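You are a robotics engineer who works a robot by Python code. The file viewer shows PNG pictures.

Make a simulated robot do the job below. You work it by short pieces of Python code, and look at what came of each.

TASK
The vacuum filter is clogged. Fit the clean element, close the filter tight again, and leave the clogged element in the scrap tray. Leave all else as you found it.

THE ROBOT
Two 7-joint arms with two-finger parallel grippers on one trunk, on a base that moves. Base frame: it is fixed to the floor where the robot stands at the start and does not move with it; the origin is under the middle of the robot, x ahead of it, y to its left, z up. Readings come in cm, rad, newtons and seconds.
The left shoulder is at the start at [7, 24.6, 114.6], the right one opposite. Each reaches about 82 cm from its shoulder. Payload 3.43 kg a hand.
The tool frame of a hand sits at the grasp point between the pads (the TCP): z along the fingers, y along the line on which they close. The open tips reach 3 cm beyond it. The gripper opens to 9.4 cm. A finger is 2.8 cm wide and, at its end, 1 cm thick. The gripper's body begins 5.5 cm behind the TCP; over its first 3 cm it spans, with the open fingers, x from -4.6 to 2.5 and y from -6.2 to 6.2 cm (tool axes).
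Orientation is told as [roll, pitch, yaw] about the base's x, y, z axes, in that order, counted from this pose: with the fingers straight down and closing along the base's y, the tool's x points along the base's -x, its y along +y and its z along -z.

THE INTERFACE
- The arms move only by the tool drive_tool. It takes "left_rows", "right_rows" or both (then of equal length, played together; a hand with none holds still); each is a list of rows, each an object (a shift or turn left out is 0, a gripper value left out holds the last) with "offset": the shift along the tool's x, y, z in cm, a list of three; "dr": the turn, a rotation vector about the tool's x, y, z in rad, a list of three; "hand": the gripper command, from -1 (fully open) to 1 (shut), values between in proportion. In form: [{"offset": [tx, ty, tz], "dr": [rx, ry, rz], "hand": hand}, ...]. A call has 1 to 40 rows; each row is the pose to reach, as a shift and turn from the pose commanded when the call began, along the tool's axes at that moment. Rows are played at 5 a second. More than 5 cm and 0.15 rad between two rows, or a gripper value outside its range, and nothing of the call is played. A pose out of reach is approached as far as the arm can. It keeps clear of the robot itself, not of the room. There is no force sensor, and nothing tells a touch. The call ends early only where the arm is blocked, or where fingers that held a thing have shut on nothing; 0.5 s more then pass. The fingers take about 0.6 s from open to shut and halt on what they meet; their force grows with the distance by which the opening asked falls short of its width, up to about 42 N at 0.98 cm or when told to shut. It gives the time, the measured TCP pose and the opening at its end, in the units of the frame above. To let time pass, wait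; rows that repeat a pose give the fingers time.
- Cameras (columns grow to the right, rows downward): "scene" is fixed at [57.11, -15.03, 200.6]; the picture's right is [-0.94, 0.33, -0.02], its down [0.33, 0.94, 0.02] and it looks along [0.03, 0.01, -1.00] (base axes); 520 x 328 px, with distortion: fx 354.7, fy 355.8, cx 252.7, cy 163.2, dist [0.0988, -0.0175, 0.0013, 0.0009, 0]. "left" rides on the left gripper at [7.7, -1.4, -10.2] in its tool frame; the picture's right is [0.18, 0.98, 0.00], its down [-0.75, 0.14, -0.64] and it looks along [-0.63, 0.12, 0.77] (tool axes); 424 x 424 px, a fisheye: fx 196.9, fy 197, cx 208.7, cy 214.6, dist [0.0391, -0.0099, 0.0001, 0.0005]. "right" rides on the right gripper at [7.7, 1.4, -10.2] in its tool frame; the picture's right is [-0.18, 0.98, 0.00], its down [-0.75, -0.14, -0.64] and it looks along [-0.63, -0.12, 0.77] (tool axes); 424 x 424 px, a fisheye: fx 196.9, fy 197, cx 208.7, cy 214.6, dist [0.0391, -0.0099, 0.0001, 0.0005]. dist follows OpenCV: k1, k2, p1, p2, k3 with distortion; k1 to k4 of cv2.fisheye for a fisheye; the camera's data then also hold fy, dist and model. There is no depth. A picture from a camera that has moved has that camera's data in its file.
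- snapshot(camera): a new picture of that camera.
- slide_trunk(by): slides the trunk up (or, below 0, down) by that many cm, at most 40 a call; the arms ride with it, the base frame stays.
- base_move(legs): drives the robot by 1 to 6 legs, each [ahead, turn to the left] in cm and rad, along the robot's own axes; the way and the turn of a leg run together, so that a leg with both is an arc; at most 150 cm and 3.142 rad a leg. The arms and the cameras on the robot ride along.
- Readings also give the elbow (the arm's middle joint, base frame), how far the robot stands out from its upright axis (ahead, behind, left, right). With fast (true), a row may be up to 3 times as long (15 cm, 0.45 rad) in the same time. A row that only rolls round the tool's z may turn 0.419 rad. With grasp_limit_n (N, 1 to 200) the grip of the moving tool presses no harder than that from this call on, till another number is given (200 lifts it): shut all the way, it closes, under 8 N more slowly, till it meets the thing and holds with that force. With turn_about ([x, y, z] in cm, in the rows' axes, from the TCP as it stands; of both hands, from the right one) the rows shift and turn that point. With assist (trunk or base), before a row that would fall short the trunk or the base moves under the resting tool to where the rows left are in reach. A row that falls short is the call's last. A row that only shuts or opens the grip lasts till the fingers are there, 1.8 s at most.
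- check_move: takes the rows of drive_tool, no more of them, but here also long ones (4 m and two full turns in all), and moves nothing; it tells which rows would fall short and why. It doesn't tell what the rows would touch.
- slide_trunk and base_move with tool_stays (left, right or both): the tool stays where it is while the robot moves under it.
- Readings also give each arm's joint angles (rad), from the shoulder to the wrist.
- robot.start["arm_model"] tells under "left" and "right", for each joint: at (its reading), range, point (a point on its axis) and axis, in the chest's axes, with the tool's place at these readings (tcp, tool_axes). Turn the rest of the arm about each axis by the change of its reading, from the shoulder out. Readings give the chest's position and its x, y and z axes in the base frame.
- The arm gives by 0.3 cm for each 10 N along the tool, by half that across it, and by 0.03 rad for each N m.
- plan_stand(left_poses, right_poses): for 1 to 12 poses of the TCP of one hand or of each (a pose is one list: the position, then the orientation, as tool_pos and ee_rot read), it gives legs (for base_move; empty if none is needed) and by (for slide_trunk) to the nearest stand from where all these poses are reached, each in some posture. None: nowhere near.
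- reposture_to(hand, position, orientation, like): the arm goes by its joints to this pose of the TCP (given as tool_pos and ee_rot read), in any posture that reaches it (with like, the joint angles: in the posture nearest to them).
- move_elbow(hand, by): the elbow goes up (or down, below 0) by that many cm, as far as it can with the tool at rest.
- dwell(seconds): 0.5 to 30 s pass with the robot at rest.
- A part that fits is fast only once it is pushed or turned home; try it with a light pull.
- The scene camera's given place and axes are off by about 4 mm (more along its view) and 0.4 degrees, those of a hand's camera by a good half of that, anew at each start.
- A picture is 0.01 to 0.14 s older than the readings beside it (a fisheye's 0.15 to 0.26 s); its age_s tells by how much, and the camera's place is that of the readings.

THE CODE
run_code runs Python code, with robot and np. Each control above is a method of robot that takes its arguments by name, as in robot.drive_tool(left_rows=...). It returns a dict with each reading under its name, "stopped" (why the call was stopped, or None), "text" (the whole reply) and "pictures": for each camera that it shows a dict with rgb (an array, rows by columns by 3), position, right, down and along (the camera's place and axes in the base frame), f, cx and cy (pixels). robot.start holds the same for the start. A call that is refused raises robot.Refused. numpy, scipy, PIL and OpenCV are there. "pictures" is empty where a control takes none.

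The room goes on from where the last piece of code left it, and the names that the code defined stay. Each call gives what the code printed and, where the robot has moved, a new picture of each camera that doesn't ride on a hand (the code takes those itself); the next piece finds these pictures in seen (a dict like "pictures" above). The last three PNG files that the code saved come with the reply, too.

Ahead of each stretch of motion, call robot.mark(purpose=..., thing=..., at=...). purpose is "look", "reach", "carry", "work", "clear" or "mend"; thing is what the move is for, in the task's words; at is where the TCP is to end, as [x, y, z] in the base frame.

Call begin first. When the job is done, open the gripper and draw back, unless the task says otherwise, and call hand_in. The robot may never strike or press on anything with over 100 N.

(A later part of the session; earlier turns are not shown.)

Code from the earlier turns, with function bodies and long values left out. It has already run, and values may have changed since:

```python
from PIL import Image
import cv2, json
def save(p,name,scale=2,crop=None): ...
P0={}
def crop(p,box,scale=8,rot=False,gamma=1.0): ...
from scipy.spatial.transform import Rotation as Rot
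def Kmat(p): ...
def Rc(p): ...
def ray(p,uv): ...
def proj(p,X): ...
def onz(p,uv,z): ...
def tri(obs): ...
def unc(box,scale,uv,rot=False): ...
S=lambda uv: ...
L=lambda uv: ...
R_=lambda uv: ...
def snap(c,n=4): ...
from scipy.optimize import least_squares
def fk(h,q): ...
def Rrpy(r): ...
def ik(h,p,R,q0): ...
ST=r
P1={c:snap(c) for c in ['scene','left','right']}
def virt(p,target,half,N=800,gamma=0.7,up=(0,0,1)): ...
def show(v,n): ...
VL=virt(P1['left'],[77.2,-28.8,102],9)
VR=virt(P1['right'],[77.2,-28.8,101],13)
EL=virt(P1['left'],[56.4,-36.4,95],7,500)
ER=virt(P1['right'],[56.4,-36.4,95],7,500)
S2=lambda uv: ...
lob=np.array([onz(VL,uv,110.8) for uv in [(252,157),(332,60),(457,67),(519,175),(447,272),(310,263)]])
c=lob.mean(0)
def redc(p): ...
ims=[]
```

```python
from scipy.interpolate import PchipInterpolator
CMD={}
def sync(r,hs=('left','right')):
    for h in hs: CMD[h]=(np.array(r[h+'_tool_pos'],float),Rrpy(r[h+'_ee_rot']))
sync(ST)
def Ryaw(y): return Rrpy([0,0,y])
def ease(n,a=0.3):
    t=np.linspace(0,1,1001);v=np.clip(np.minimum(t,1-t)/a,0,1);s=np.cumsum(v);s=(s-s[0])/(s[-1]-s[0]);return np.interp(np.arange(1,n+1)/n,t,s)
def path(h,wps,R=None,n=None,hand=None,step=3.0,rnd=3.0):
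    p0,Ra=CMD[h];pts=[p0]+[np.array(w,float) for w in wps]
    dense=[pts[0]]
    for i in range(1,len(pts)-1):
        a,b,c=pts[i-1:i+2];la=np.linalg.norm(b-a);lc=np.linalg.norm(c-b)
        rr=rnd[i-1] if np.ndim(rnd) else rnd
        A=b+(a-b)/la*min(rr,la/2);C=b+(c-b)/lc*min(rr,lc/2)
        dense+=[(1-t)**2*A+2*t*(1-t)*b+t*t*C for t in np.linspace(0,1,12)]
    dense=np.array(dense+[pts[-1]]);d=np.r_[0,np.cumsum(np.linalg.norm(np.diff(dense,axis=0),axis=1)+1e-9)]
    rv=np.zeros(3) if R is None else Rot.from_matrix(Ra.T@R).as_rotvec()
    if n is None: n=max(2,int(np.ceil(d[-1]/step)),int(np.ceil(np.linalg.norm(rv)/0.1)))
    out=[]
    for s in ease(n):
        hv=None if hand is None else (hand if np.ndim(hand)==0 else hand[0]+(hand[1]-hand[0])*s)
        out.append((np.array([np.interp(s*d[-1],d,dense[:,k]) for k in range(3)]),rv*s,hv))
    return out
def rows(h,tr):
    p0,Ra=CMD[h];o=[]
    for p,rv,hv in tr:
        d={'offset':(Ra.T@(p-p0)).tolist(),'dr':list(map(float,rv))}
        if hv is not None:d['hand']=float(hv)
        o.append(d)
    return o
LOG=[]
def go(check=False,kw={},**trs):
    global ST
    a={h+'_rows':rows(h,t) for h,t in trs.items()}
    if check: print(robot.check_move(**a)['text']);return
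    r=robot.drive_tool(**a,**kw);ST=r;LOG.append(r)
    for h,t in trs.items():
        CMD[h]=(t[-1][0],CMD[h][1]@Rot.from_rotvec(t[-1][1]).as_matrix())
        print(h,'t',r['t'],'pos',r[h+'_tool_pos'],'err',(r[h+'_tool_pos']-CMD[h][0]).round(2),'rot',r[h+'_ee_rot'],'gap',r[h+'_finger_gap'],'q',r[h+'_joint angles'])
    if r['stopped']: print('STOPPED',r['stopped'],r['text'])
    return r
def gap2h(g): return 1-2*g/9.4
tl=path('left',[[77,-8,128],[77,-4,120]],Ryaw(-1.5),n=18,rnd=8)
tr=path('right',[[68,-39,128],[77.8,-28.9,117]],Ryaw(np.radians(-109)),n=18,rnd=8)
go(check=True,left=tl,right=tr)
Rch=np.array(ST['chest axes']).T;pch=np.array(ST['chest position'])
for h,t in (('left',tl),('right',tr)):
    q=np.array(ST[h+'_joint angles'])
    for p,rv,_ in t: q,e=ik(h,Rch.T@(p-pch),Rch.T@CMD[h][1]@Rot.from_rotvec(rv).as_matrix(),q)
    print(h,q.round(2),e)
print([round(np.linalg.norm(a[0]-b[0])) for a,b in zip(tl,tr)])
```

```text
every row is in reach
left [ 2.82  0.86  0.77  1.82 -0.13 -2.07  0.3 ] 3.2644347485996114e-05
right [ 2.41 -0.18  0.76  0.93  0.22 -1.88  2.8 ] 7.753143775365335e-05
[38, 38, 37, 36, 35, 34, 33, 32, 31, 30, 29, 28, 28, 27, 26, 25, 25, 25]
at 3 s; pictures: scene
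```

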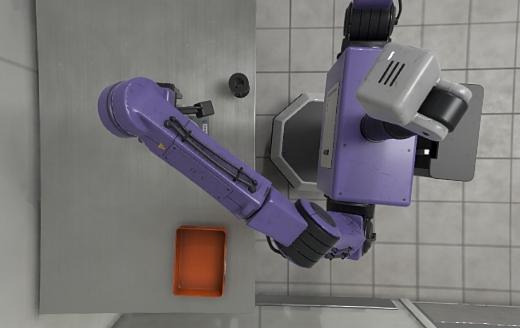

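```python
robot.mark(purpose="reach",thing="filter's star knob",at=[77.8,-28.9,117])
tr=path('right',[[68,-39,128],[77.8,-28.9,117]],Ryaw(np.radians(-109)),n=18,rnd=8,hand=(-1,gap2h(6.6)))
r=go(left=tl,right=tr);print(r['text'])
P2={c:snap(c) for c in ['left','right']}
Image.fromarray(np.hstack([crop(P2[h],(0,0,424,424),2,True,0.8) for h in P2])).save('a.png')
VL2=virt(P2['left'],[77.8,-28.9,103],14);VR2=virt(P2['right'],[77.8,-28.9,108],6)
show(VL2,'b.png');show(VR2,'c.png')
```

```text
left t 6.7 pos [76.47, -3.73, 120.32] err [-0.53  0.27  0.32] rot [0.006, -0.003, -1.496] gap 9.4 q [2.686, 0.927, 0.949, 1.817, -0.15, -2.187, 0.438]
right t 6.7 pos [77.43, -28.53, 117.35] err [-0.37  0.37  0.35] rot [0.006, -0.001, -1.899] gap 6.6 q [2.419, -0.183, 0.757, 0.929, 0.232, -1.88, 2.789]
t: 6.7
left_tool_pos: [76.47, -3.73, 120.32]
left_ee_rot: [0.006, -0.003, -1.496]
left_finger_gap: 9.4
left_joint angles: [2.686, 0.927, 0.949, 1.817, -0.15, -2.187, 0.438]
left_elbow: [61.37, 25.16, 130.94]
right_tool_pos: [77.43, -28.53, 117.35]
right_ee_rot: [0.006, -0.001, -1.899]
right_finger_gap: 6.6
right_joint angles: [2.419, -0.183, 0.757, 0.929, 0.232, -1.88, 2.789]
right_elbow: [44.81, -37.0, 134.33]
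left joints allow a turn about the tool's z of: [4.014, -2.793]
right joints allow a turn about the tool's z of: [0.175, -6.283]
trunk travel left (down, up): [-72.6, 11.4]
robot x, y, heading: [27.1, -10.32, -0.424]
stands out: [58.7, 27.2, 54.2, 31.0]
chest position: [27.01, -10.28, 114.63]
chest axes: [[0.9136, -0.4067, -0.0002], [0.4067, 0.9136, -0.0001], [0.0002, 0.0, 1.0]]
at 7 s; pictures: scene, a.png, b.png, c.png
```

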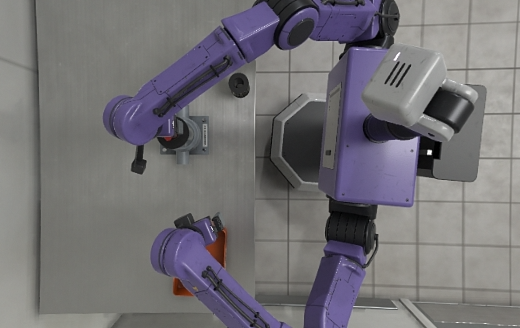

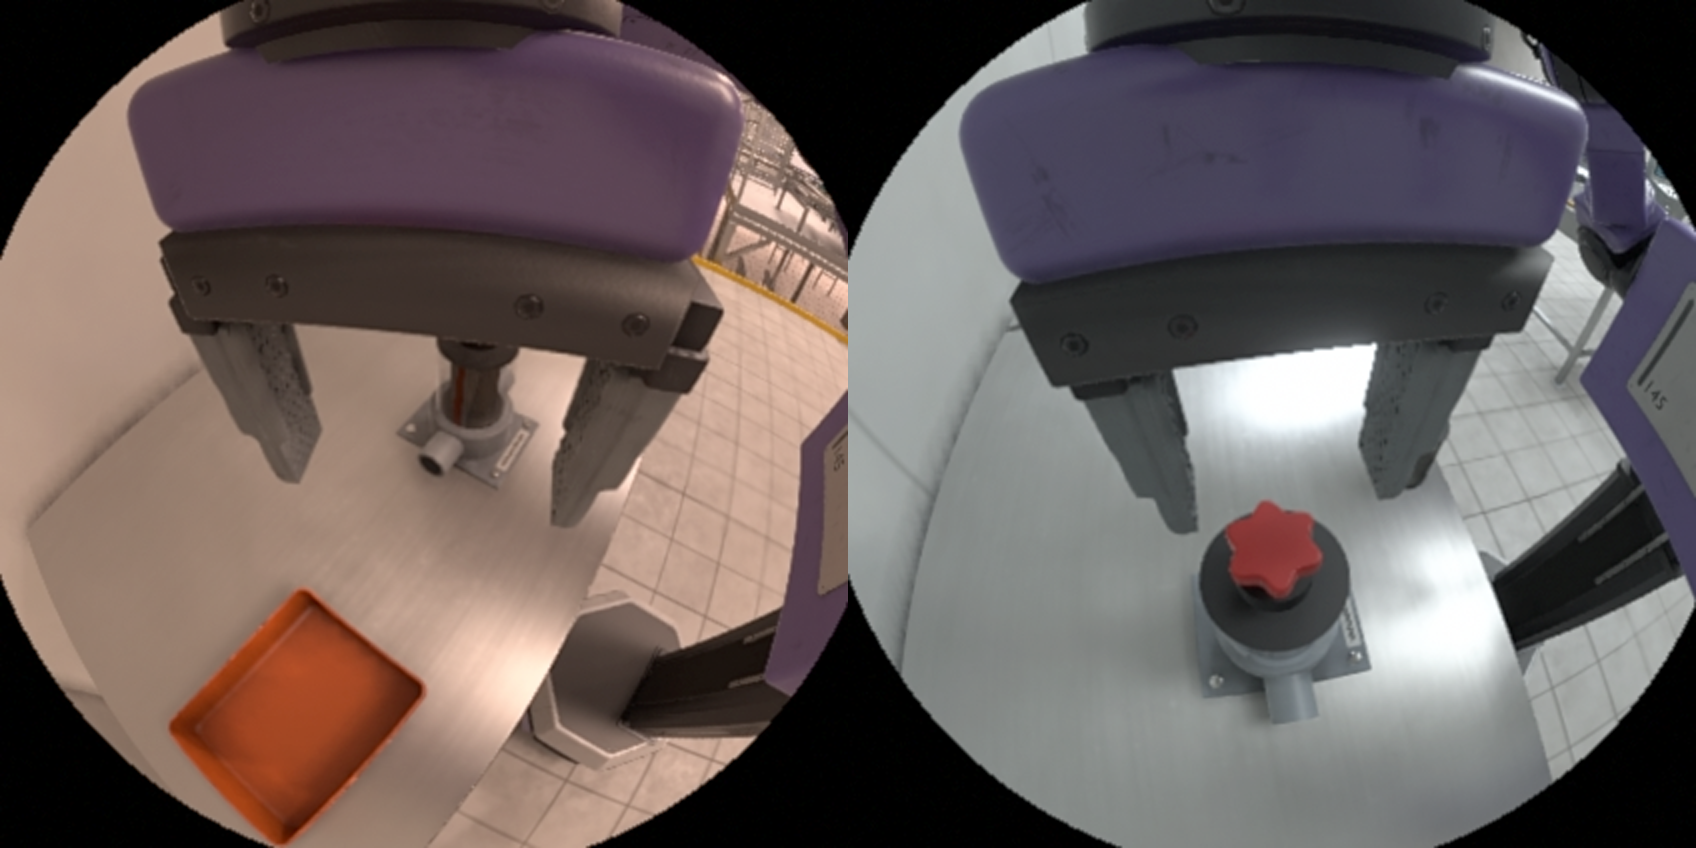

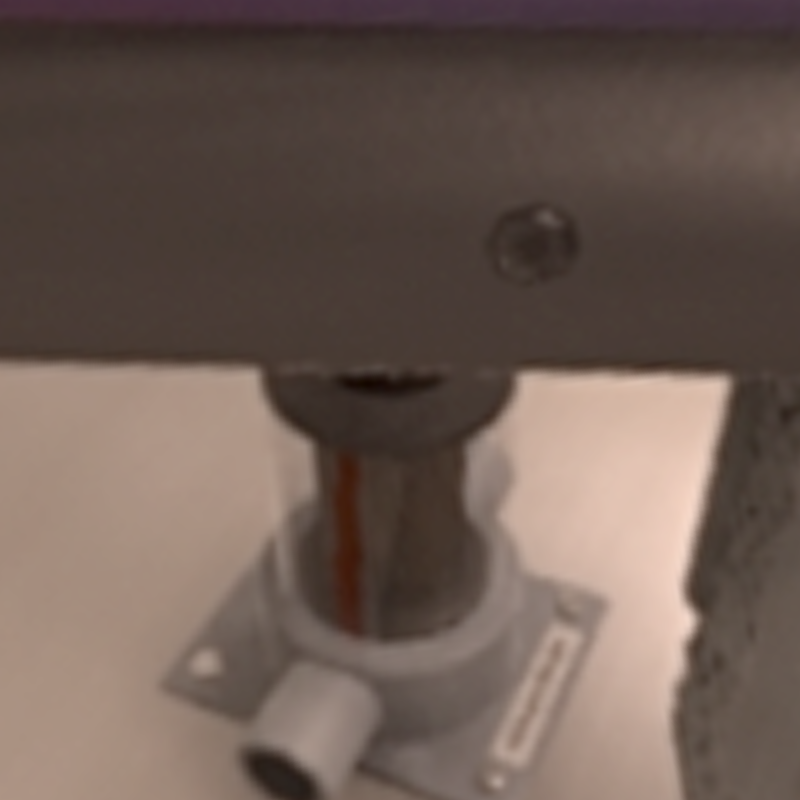

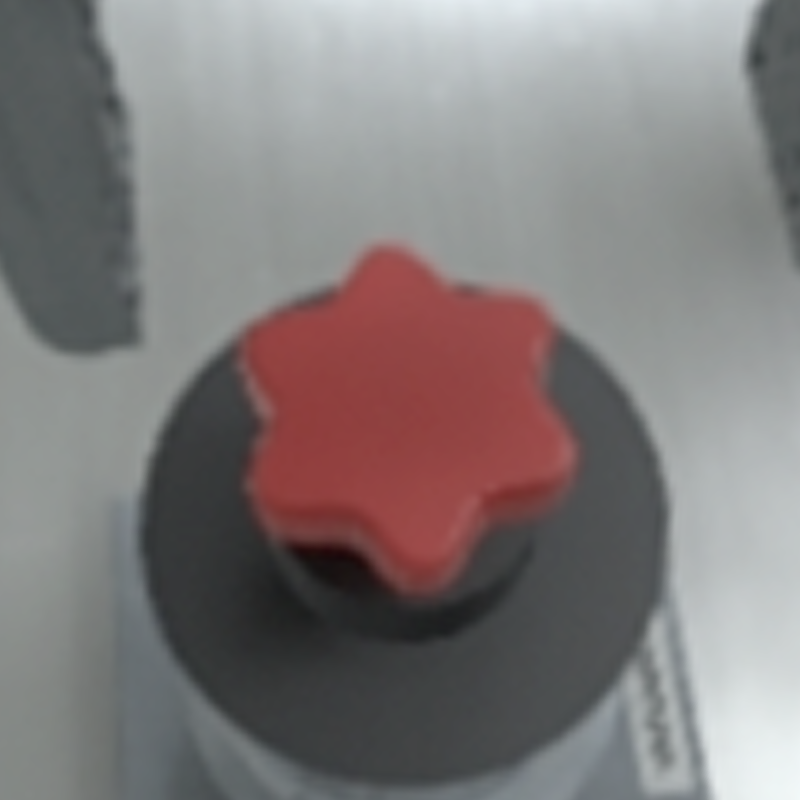

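```python
sync(ST)
tips=[(385,243),(548,308),(577,462),(423,572),(252,493),(245,337)]
for z in (110,110.5,111,111.5):
    lob=np.array([onz(VR2,uv,z) for uv in tips]);c=lob.mean(0);print(c.round(2),np.linalg.norm(lob-c,axis=1).round(2),np.degrees(np.arctan2((lob-c)[:,1],(lob-c)[:,0])).round())
kc=proj(VR2,c)[0]
print(tri([(VR2,kc),S2((248,437))]),tri([(VR2,kc),S2((248,437)),L((520,120))]))
def circ(P):
    P=np.array(P);A=np.c_[2*P[:,:2],np.ones(len(P))];x=np.linalg.lstsq(A,(P[:,:2]**2).sum(1),rcond=None)[0];return x[:2].round(2),round(np.sqrt(x[2]+x[0]**2+x[1]**2),2)
for z in (104.5,105,105.5,106):
    print(z,circ([onz(VR2,uv,z) for uv in[(140,535),(669,515),(200,372),(600,365),(300,297),(470,285),(210,700),(610,685),(410,780)]]),
      circ([onz(VL2,uv,z) for uv in[(262,378),(516,380),(300,430),(390,452),(480,430)]]),
      circ([onz(*S2(uv),z) for uv in[(85,455),(548,455),(316,224),(316,686)]]))
F=lambda h,uv:(P2[h],unc((0,0,424,424),2,uv,True))
print('screw',tri([F('right',(1357-848,656)),(VL2,(570,607))]),tri([F('right',(1357-848,656)),(VL2,(570,607)),S2((757,285))]))
print('corner',tri([F('right',(1370-848,669)),(VL2,(607,601))]),tri([F('right',(1370-848,669)),(VL2,(607,601)),S2((824,226))]))
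```

```text
[ 78.08 -28.17 110.  ] [2.38 2.4  2.45 2.41 2.41 2.38] [-109. -172.  132.   69.    8.  -49.]
[ 78.17 -27.99 110.5 ] [2.32 2.33 2.38 2.34 2.34 2.31] [-109. -172.  132.   69.    8.  -49.]
[ 78.26 -27.81 111.  ] [2.25 2.26 2.31 2.27 2.28 2.24] [-109. -172.  132.   69.    8.  -49.]
[ 78.35 -27.63 111.5 ] [2.18 2.19 2.24 2.2  2.21 2.17] [-109. -172.  132.   69.    8.  -49.]
(array([ 77.75, -29.03, 107.89]), [0.11, 0.11]) (array([ 77.73, -28.63, 109.92]), [0.51, 0.42, 0.3])
104.5 (array([ 78.03, -28.27]), np.float64(4.49)) (array([ 78.15, -28.85]), np.float64(4.35)) (array([ 77.43, -28.87]), np.float64(4.44))
105 (array([ 78.1 , -28.13]), np.float64(4.39)) (array([ 78.08, -28.23]), np.float64(4.27)) (array([ 77.32, -28.8 ]), np.float64(4.42))
105.5 (array([ 78.17, -27.99]), np.float64(4.29)) (array([ 78.01, -27.6 ]), np.float64(4.18)) (array([ 77.22, -28.73]), np.float64(4.4))
106 (array([ 78.24, -27.86]), np.float64(4.2)) (array([ 77.94, -26.97]), np.float64(4.1)) (array([ 77.11, -28.65]), np.float64(4.38))
screw (array([ 73.61, -21.86, 100.26]), [1.95, 1.95]) (array([ 71.7 , -26.06,  95.65]), [5.33, 0.51, 4.94])
corner (array([ 73.2 , -20.66, 101.96]), [2.47, 2.47]) (array([ 70.68, -25.5 ,  97.13]), [6.59, 0.6, 6.27])
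at 7 s; pictures: none, as the robot has not moved
```

```python
print('screw',tri([F('right',(1357-848,656)),(VL2,(493,779))]))
def ortho(p,O,ex,ey,hx,hy,s=60,gamma=.7,grid=True):
    u,v=np.meshgrid(np.arange(int(2*hx*s)),np.arange(int(2*hy*s)))
    X=np.array(O)+((u/s-hx)[...,None]*np.array(ex)+(v/s-hy)[...,None]*np.array(ey))
    m=proj(p,X.reshape(-1,3)).reshape(*u.shape,2).astype(np.float32)
    im=cv2.remap((255*(p['rgb']/255.)**gamma).astype(np.uint8),m[...,0],m[...,1],cv2.INTER_CUBIC)
    if grid:
        for i in range(-int(hx),int(hx)+1):
            for j in range(-int(hy),int(hy)+1): cv2.circle(im,(int((i+hx)*s),int((j+hy)*s)),3 if i==j==0 else 1,(0,255,0),-1)
    return im
ims=[]
for h in ('left','right'):
    p,R=CMD[h];ims.append(ortho(P2[h],p+3*R[:,2],-R[:,1],R[:,0],7,3,80))
Image.fromarray(np.vstack(ims)).save('a.png')
```

```text
screw (array([ 73.73, -21.56,  91.54]), [0.05, 0.05])
at 7 s; pictures: a.png
```

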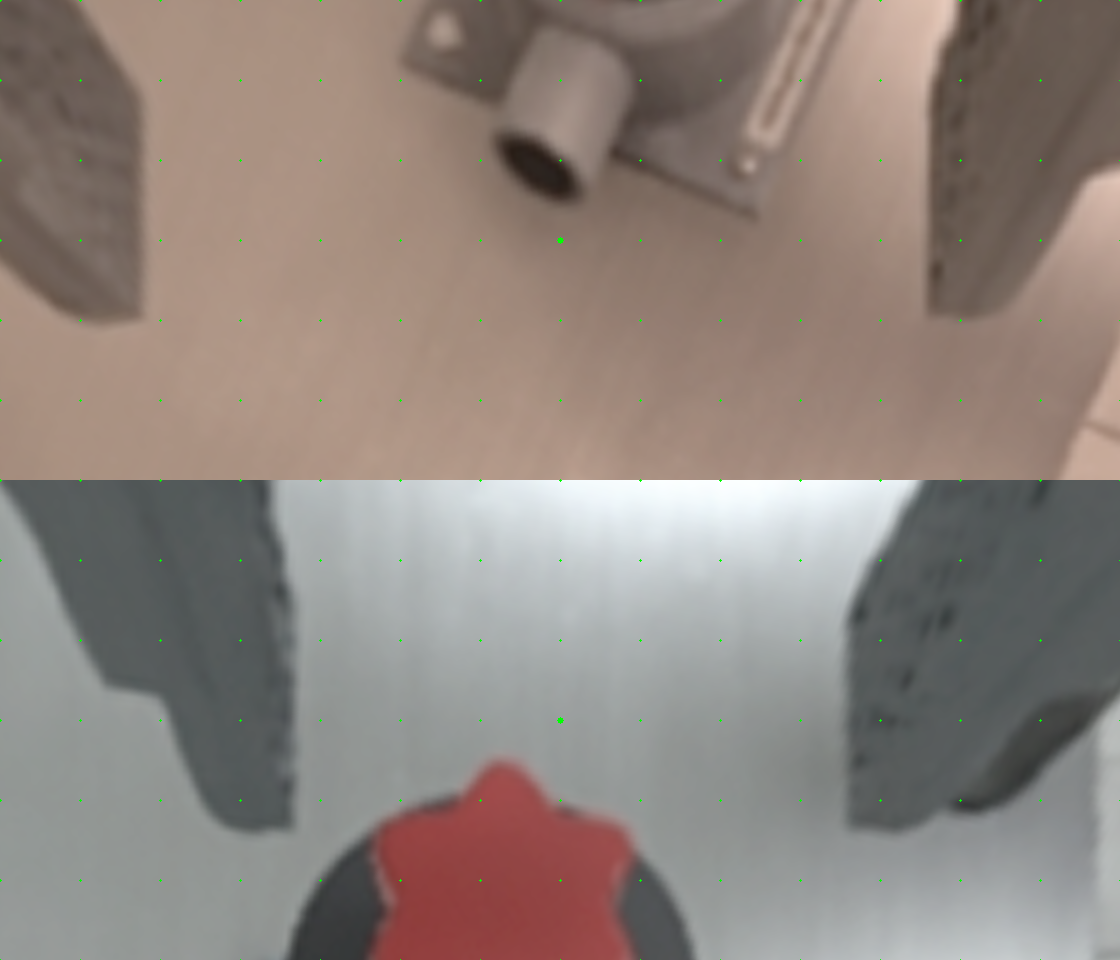

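```python
robot.mark(purpose="reach",thing="filter's star knob",at=[78.2,-28.25,111.1])
r=go(right=path('right',[[78.2,-28.25,114],[78.2,-28.25,111.1]],Ryaw(np.radians(-110)),n=5))
P3={c:snap(c) for c in ['right']}
p=np.array(r['right_tool_pos']);R=Rrpy(r['right_ee_rot'])
Image.fromarray(ortho(P3['right'],p+(p[2]-110.15)*R[:,2],-R[:,1],R[:,0],5,4,100)).save('a.png')
VR3=virt(P3['right'],[78.1,-28.1,108],6);show(VR3,'b.png')
```

```text
right t 8.3 pos [78.1, -28.11, 111.03] err [-0.1   0.14 -0.07] rot [0.003, -0.005, -1.923] gap 6.6 q [2.356, -0.19, 0.733, 1.03, 0.117, -1.682, 2.751]
at 8 s; pictures: scene, a.png, b.png
```

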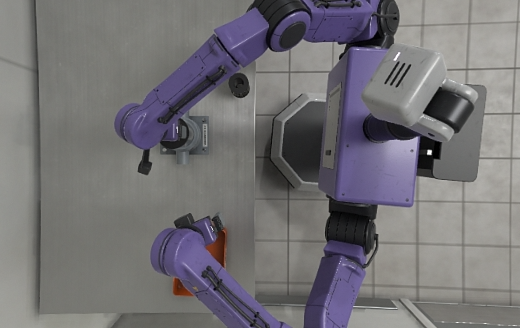

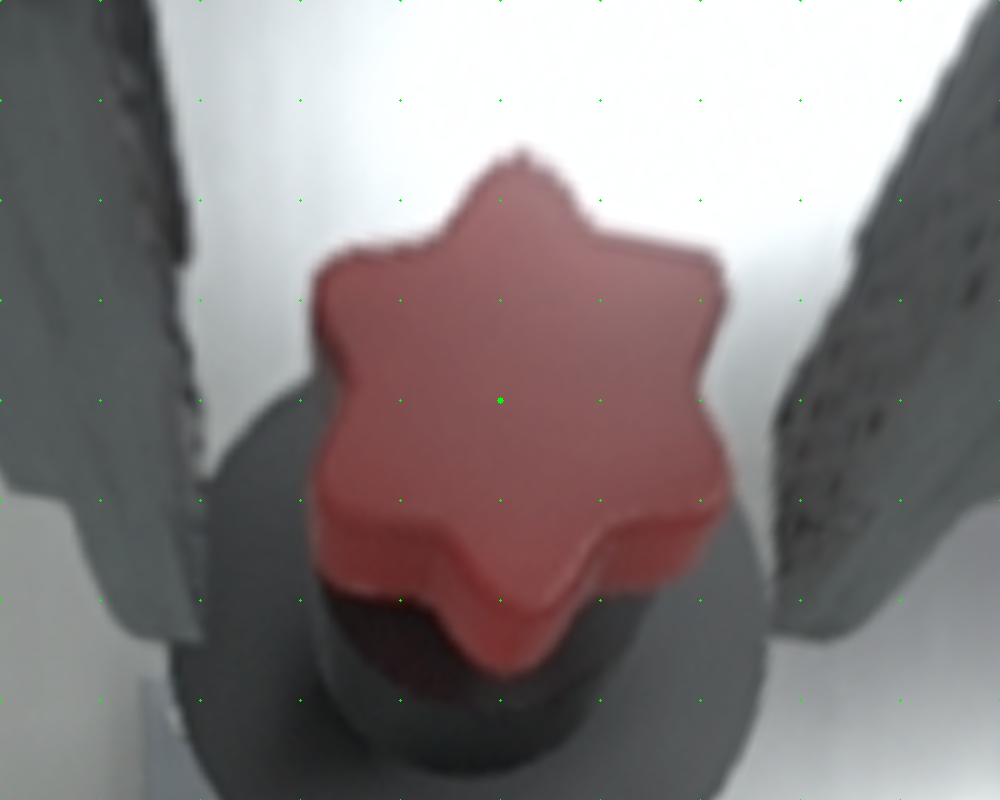

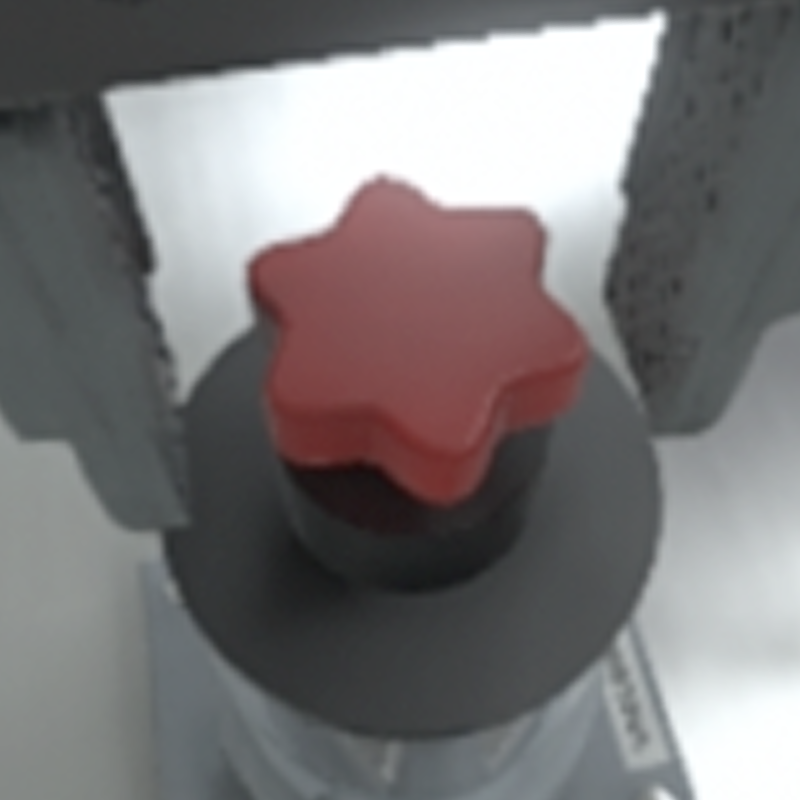

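```python
def hold(h,hv,n=1): return [(CMD[h][0].copy(),np.zeros(3),hv)]*n
r=go(right=hold('right',1))
def tool(h,r=None):
    r=r or ST; return np.array(r[h+'_tool_pos']),Rrpy(r[h+'_ee_rot'])
def tview(h,pic,z,hx=5,hy=4,s=80,r=None,gamma=.7):
    p,R=tool(h,r);return ortho(pic,p+z*R[:,2],-R[:,1],R[:,0],hx,hy,s,gamma)
K0=snap('right');K0r=r
Image.fromarray(tview('right',K0,0.88,s=100)).save('a.png')
```

```text
right t 9.2 pos [78.05, -28.06, 111.0] err [-0.15  0.19 -0.1 ] rot [-0.002, 0.002, -1.925] gap 4.14 q [2.354, -0.188, 0.735, 1.03, 0.119, -1.681, 2.749]
at 9 s; pictures: scene, a.png
```

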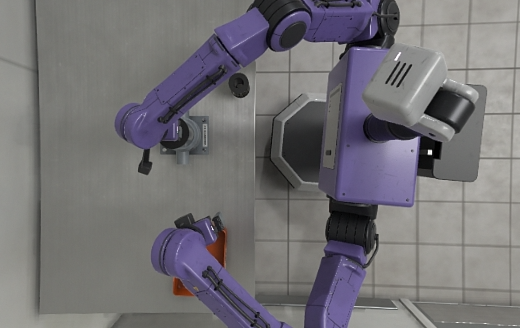

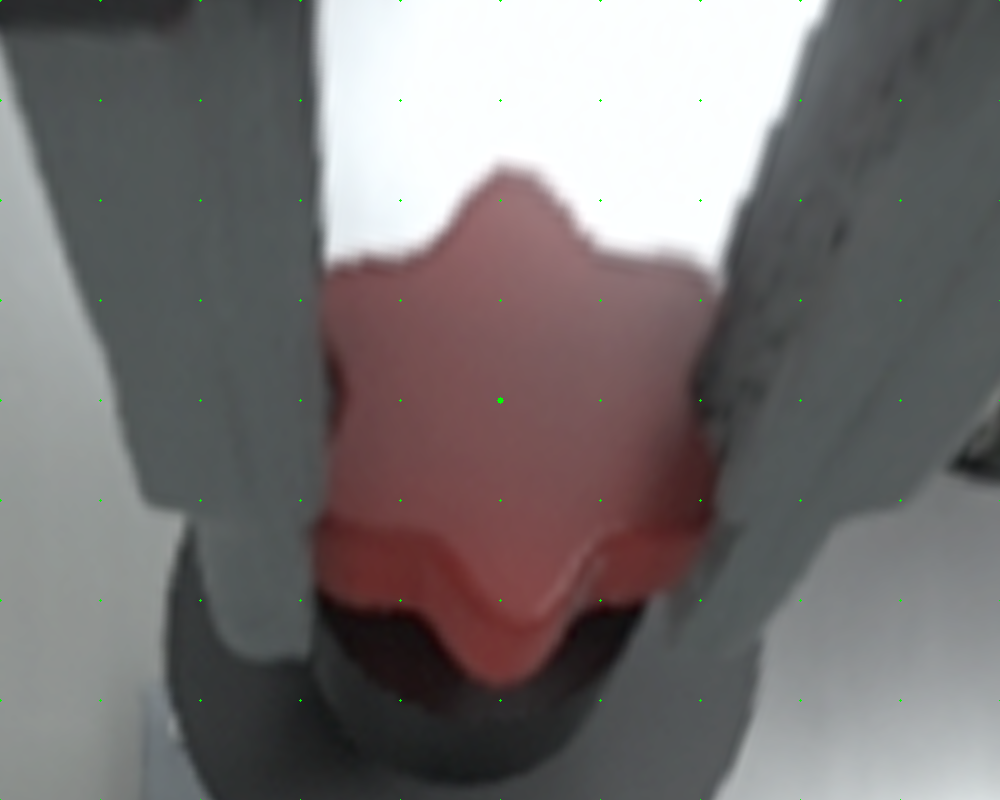

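```python
CMD['right']=(np.array([78.1,-28.1,111.03]),CMD['right'][1])
def roll(h,ang,dp=(0,0,0),n=None,hand=None,rate=0.3):
    n=n or max(2,int(np.ceil(abs(ang)/rate)))
    return [(CMD[h][0]+np.array(dp)*s,np.array([0,0,-ang*s]),hand) for s in ease(n,0.2)]
robot.mark(purpose="work",thing="filter's star knob",at=[78.1,-28.1,111.2])
r=go(right=roll('right',np.radians(120),(0,0,.08),rate=.2))
K1=snap('right');K1r=r
Image.fromarray(np.hstack([tview('right',K1,0.88,hy=5),virt(K1,[78.1,-28.1,105],11)['rgb']])).save('a.png')
```

```text
right t 11.9 pos [77.73, -28.45, 111.03] err [-0.37 -0.35 -0.08] rot [0.001, 0.001, 0.168] gap 4.14 q [2.117, -0.014, 1.185, 1.038, -0.302, -1.89, 0.956]
at 12 s; pictures: scene, a.png
```

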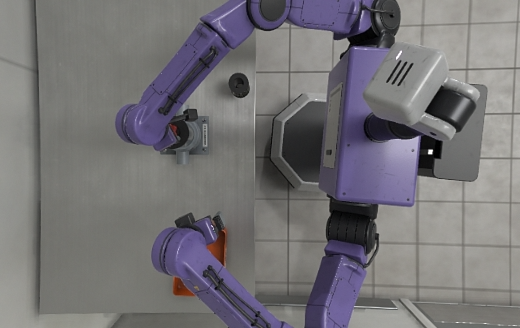

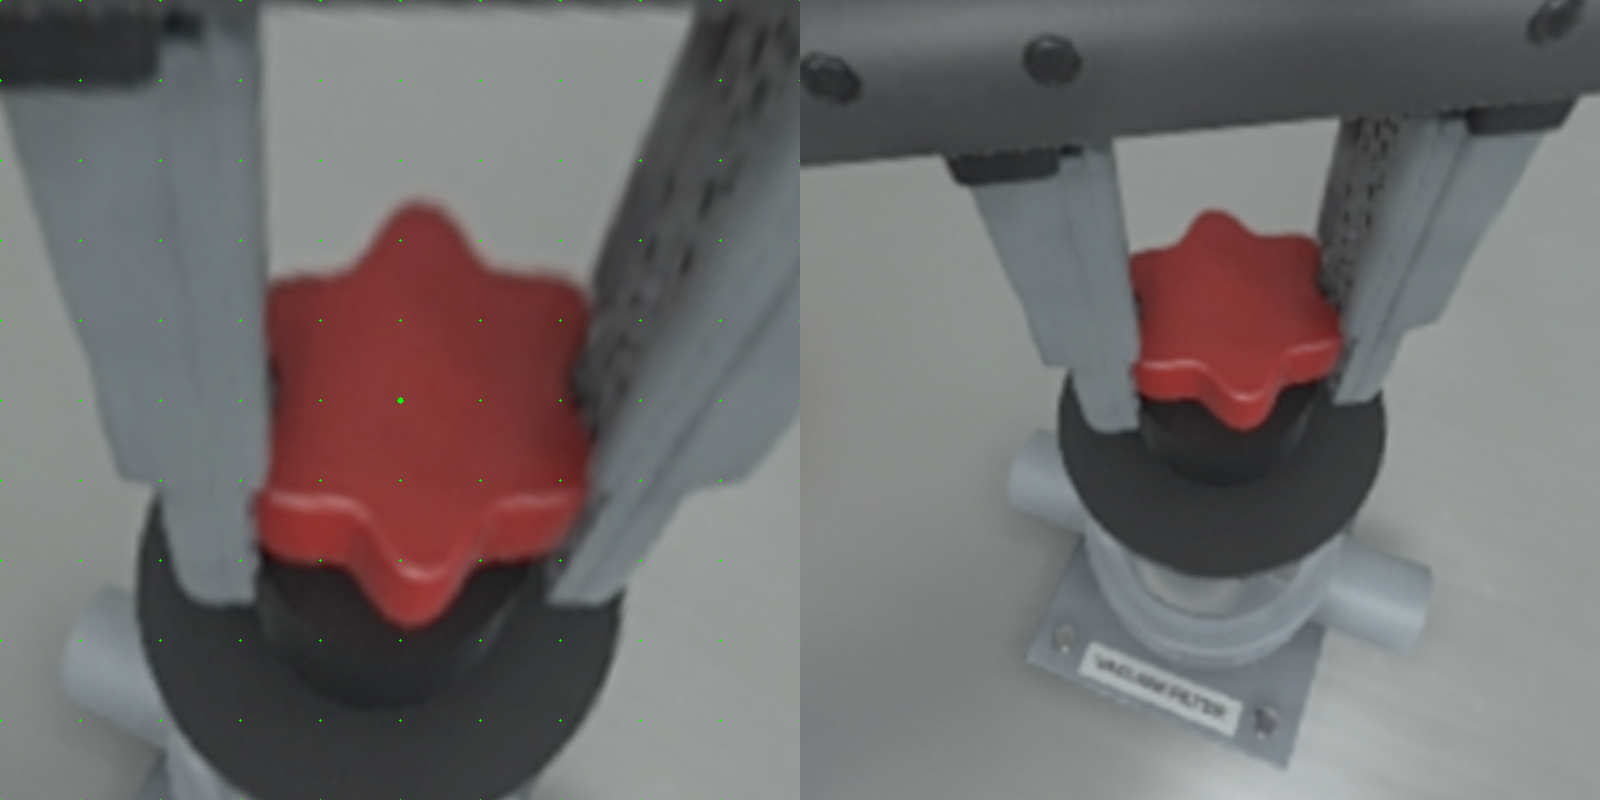

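```python
C=np.array([78.04,-28.36])
def yawof(R): return np.arctan2(-R[1,0],-R[0,0])
def screw(ang,dz,E=0j,n=None,hand=None,rate=0.3,h='right'):
    n=n or max(2,int(np.ceil(abs(ang)/rate)));p0,R=CMD[h];y0=yawof(R);o=[]
    f=lambda y:C-np.array([(E*np.exp(1j*y)).real,(E*np.exp(1j*y)).imag])
    d0=p0[:2]-f(y0)
    for i,s in enumerate(ease(n,0.2)):
        o.append((np.r_[f(y0+ang*s)+d0*max(0,1-(i+1)/2),p0[2]+dz*s],np.array([0,0,-ang*s]),hand))
    return o
def look_r(name='a.png'):
    K=snap('right');K['r']=ST
    Image.fromarray(np.hstack([tview('right',K,1.3,hy=5),virt(K,[78.1,-28.1,105],11)['rgb']])).save(name);return K
r=go(right=screw(np.radians(180),0.05,0.31+0.06j));K2=look_r()
print([l for l in r['text'].split('\n') if 'allow' in l])
```

```text
Traceback (most recent call last):
  File "code18", line 14, in <module>
    r=go(right=screw(np.radians(180),0.05,0.31+0.06j));K2=look_r()
  File "code11", line 38, in go
    r=robot.drive_tool(**a,**kw);ST=r;LOG.append(r)
Refused: row 2 steps farther than a row can; nothing moved
at 12 s; pictures: scene
```

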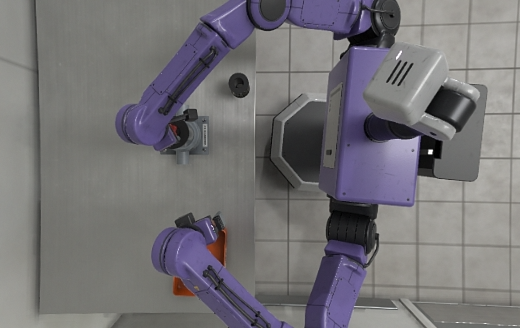

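```python
def screw(ang,dz,E=0j,n=None,hand=None,rate=0.3,h='right'):
    n=n or max(2,int(np.ceil(abs(ang)/rate)));p0,R=CMD[h];y0=yawof(R);o=[]
    f=lambda y:C-np.array([(E*np.exp(1j*y)).real,(E*np.exp(1j*y)).imag])
    for i,s in enumerate(ease(n,0.2)):
        o.append((np.r_[f(y0+ang*s),p0[2]+dz*s],np.array([0,0,-ang*s]),hand))
    return o
try: r=go(right=screw(np.radians(180),0.05,0.31+0.06j))
except robot.Refused as e:
    print(e); r=go(right=screw(np.radians(180),0.05,0.31+0.06j,rate=.115))
K2=look_r()
print([l for l in r['text'].split('\n') if 'allow' in l])
```

```text
right t 14.5 pos [78.15, -28.34, 111.01] err [-0.18 -0.09 -0.15] rot [0.001, 0.001, -2.972] gap 4.14 q [1.696, -0.01, 1.888, 1.016, -0.681, -2.452, -1.744]
["right joints allow a turn about the tool's z of: [5.585, -1.571]"]
at 14 s; pictures: scene, a.png
```

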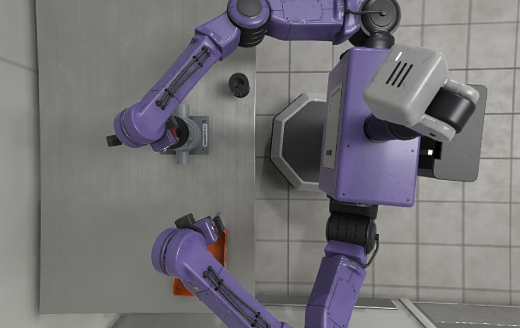

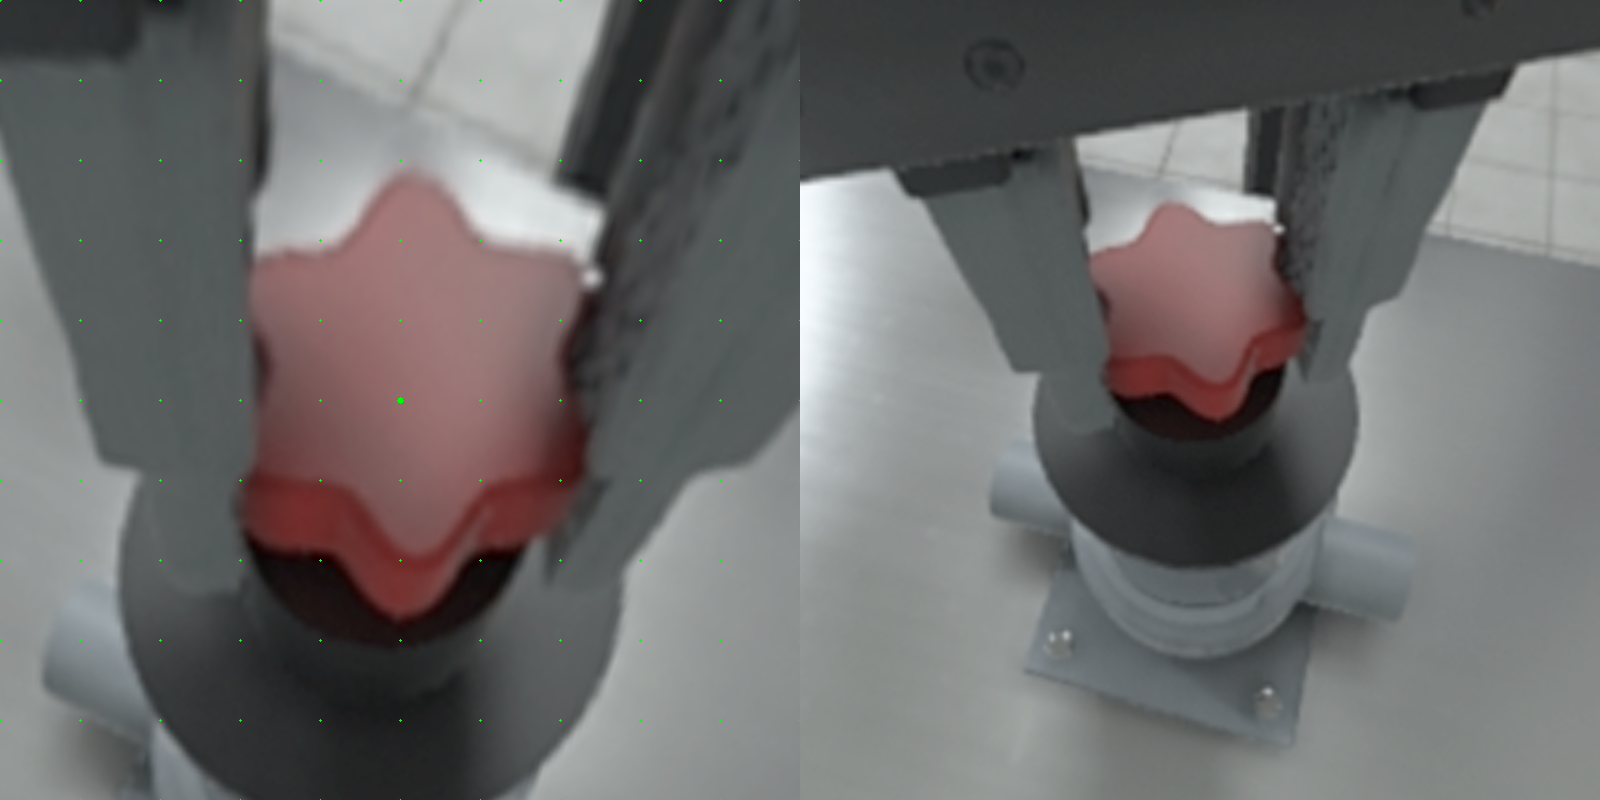

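```python
print(ST['text'])
Image.fromarray(np.hstack([crop(K,(140,130,290,290),4,True,.6) for K in (K0,K1,K2)])).save('a.png')
Lq=snap('left');show(virt(Lq,[78,-28.4,100],11),'b.png')
```

```text
t: 14.5
left_tool_pos: [76.31, -3.77, 120.39]
left_ee_rot: [0.008, -0.003, -1.496]
left_finger_gap: 9.4
left_joint angles: [2.688, 0.927, 0.949, 1.817, -0.148, -2.189, 0.44]
left_elbow: [61.13, 25.02, 131.37]
right_tool_pos: [78.15, -28.34, 111.01]
right_ee_rot: [0.001, 0.001, -2.972]
right_finger_gap: 4.14
right_joint angles: [1.696, -0.01, 1.888, 1.016, -0.681, -2.452, -1.744]
right_elbow: [50.61, -44.17, 119.36]
right joints allow a turn about the tool's z of: [5.585, -1.571]
trunk travel left (down, up): [-72.6, 11.4]
robot x, y, heading: [27.1, -10.32, -0.424]
stands out: [63.9, 27.2, 54.2, 30.9]
chest position: [26.92, -10.0, 114.54]
chest axes: [[0.9136, -0.4067, 0.0012], [0.4067, 0.9136, 0.0], [-0.0012, 0.0005, 1.0]]
at 14 s; pictures: a.png, b.png
```

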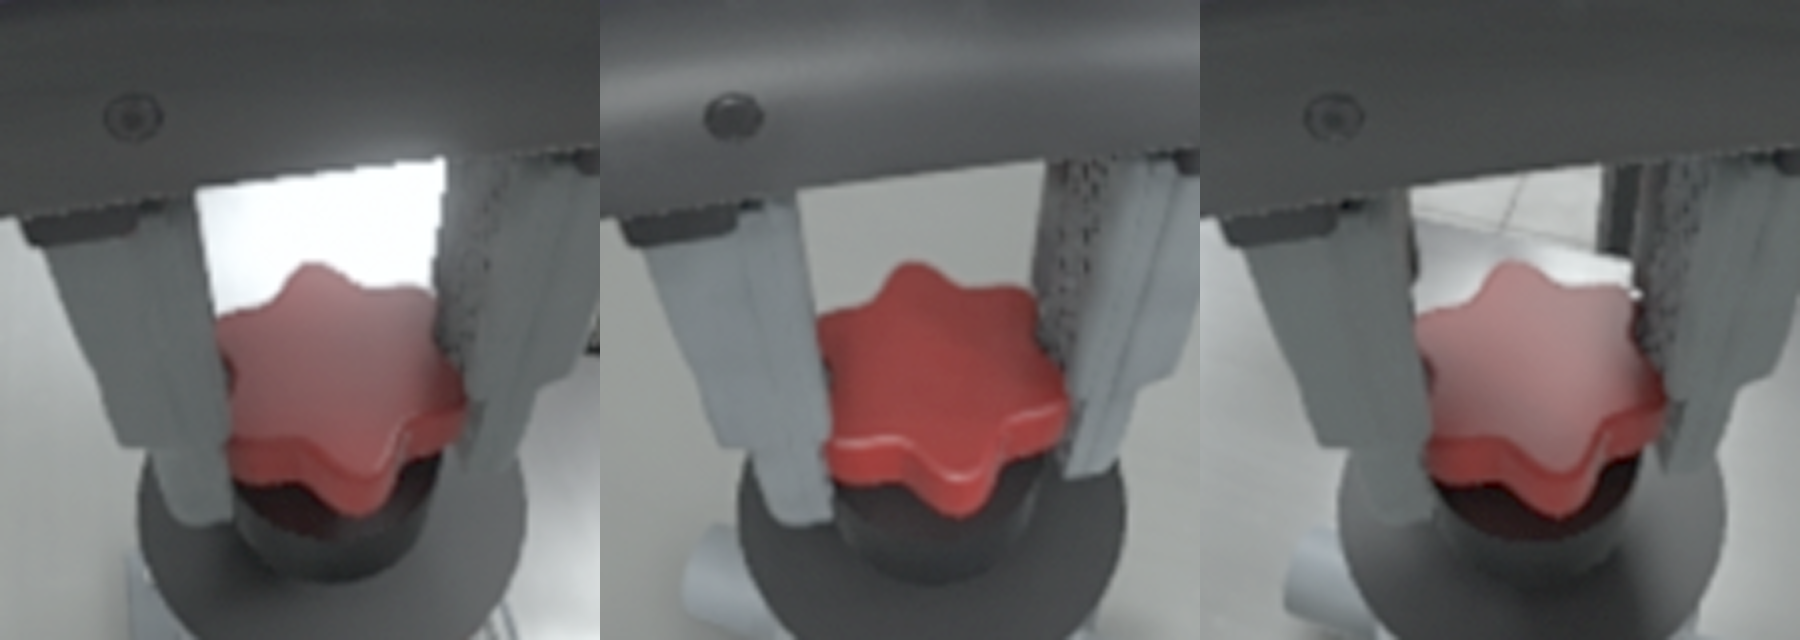

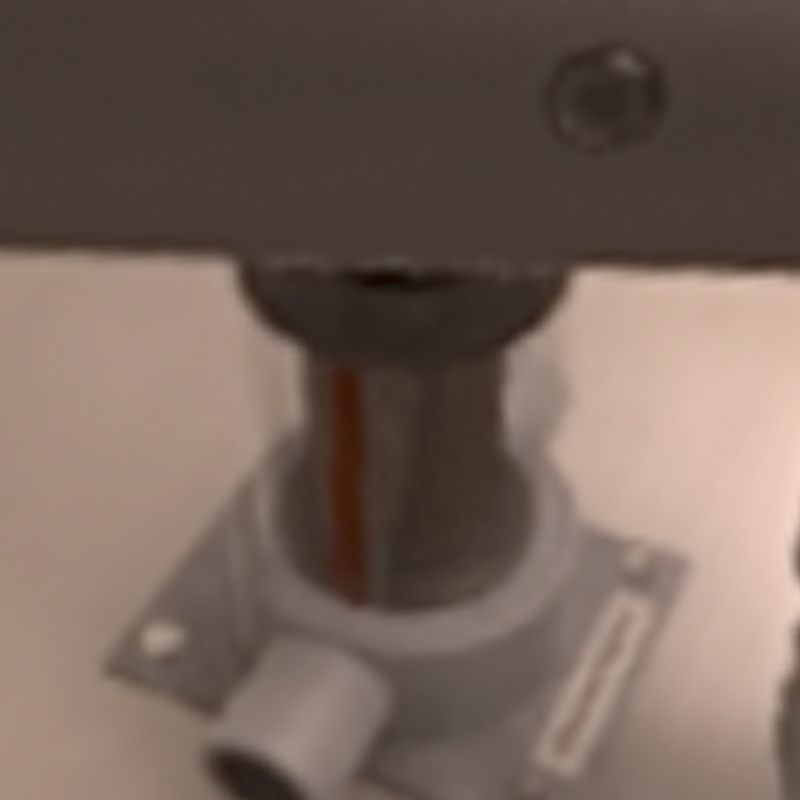

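```python
from scipy.ndimage import map_coordinates, gaussian_filter1d
def edgefit(p,c,z,rad,angs,w=0.5,sign=1,it=3):
    g=p['rgb'].astype(float).mean(2);c=np.array(c[:2],float)
    a0=np.arctan2(p['position'][1]-c[1],p['position'][0]-c[0])
    for k in range(it):
        pts=[]
        for a in a0+np.radians(angs):
            t=np.linspace(rad-w,rad+w,61);X=np.c_[c[0]+t*np.cos(a),c[1]+t*np.sin(a),0*t+z];uv=proj(p,X)
            v=sign*gaussian_filter1d(map_coordinates(g,[uv[:,1],uv[:,0]],order=1),4,order=1,mode='nearest');pts.append(X[np.argmax(v)])
        pts=np.array(pts)
        s=least_squares(lambda x:np.linalg.norm(pts[:,:2]-x[:2],axis=1)-x[2],np.r_[c,rad],loss='soft_l1',f_scale=.02);c=s.x[:2];rad=s.x[2]
    return c.round(3),round(float(rad),3),round(float(np.median(np.abs(s.fun))),3)
for K in (P2['right'],P3['right'],K0,K1,K2): print(K['position'],edgefit(K,(78,-28.35),104.7,4.45,np.arange(-85,86,4)))
a=crop(P2['left'],(150,170,230,260),8,True);b=crop(Lq,(150,170,230,260),8,True)
Image.fromarray(np.hstack([a,b,np.clip(128+4*(b.astype(int)-a),0,255).astype(np.uint8)])).save('a.png')
```

```text
[ 81.24 -21.83 127.66] (array([ 78.065, -28.173]), 4.493, 0.016)
[ 82.09 -21.57 121.09] (array([ 77.841, -28.139]), 4.416, 0.031)
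[ 82.07 -21.5  120.98] (array([ 77.874, -28.046]), 4.435, 0.018)
[ 70.01 -28.37 121.27] (array([ 77.888, -28.687]), 4.511, 0.016)
[ 86.   -28.58 121.25] (array([ 78.091, -28.228]), 4.499, 0.017)
at 14 s; pictures: a.png
```

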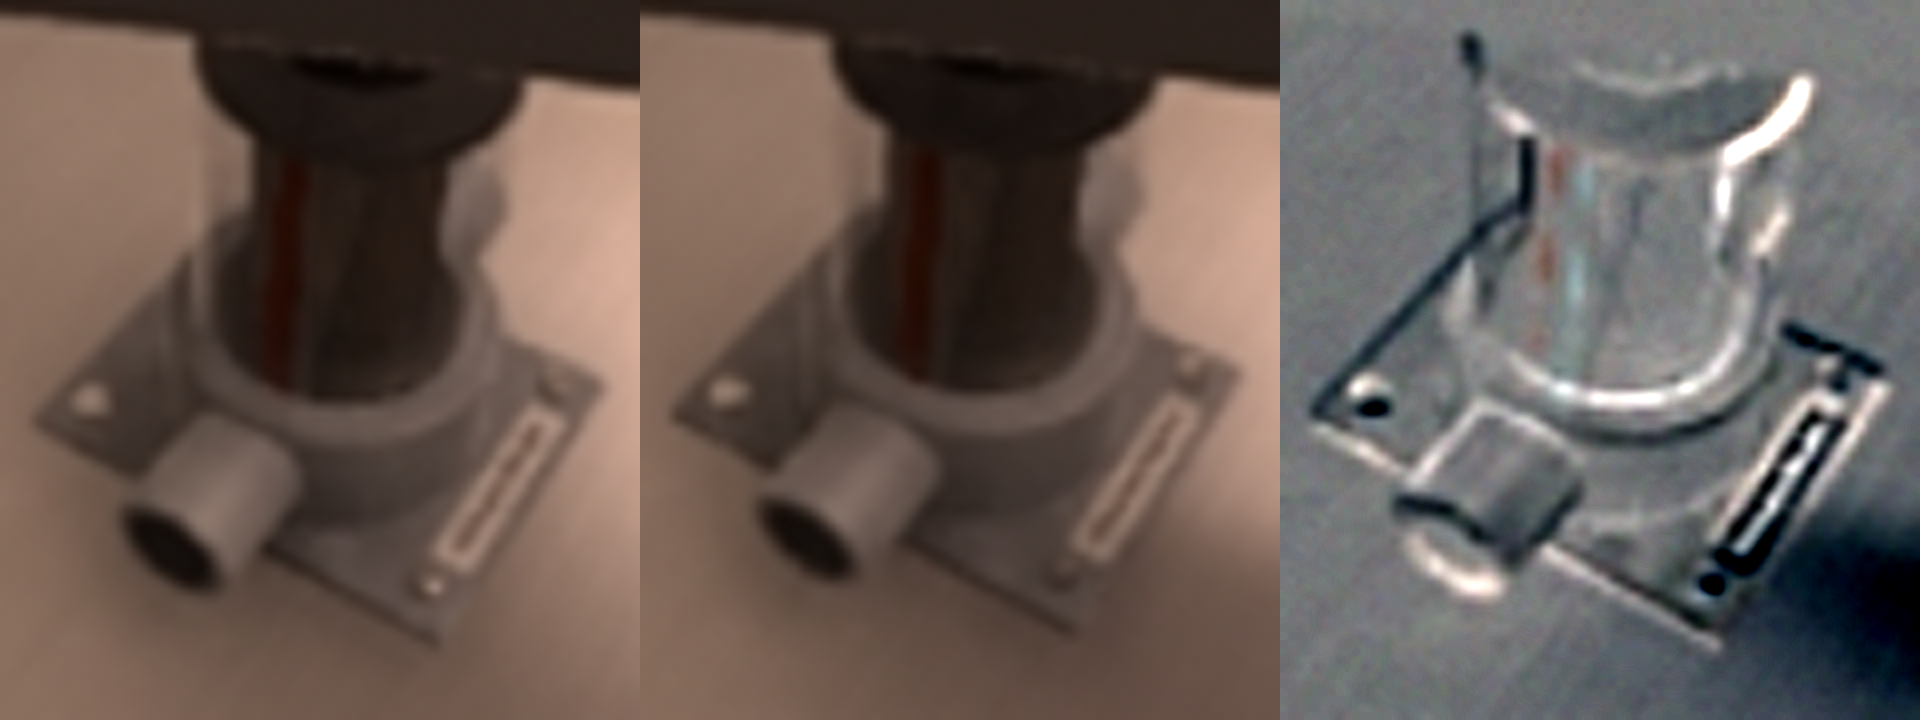

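```python
C=np.array([77.97,-28.38])
r=go(right=screw(np.radians(60),0.25,0.24+0.03j,n=6));K3=look_r()
print(r['right_elbow'],r['chest position'],edgefit(K3,(78,-28.35),104.7,4.45,np.arange(-85,86,4)),K3['position'])
print([l for l in r['text'].split('\n') if 'allow' in l])
Lq2=snap('left')
a=crop(Lq,(150,170,230,260),8,True);b=crop(Lq2,(150,170,230,260),8,True)
Image.fromarray(np.hstack([a,b,np.clip(128+4*(b.astype(int)-a),0,255).astype(np.uint8)])).save('b.png')
```

```text
right t 16.1 pos [78.06, -28.23, 111.06] err [ 0.04 -0.09 -0.35] rot [0.0, 0.002, -1.923] gap 4.14 q [1.646, -0.021, 1.972, 1.037, -0.693, -2.546, -2.712]
[50.63, -44.33, 117.99] [27.0, -10.03, 114.67] (array([ 77.89 , -28.198]), 4.457, 0.018) [ 82.08 -21.62 121.24]
["right joints allow a turn about the tool's z of: [6.109, -0.524]"]
at 16 s; pictures: scene, a.png, b.png
```

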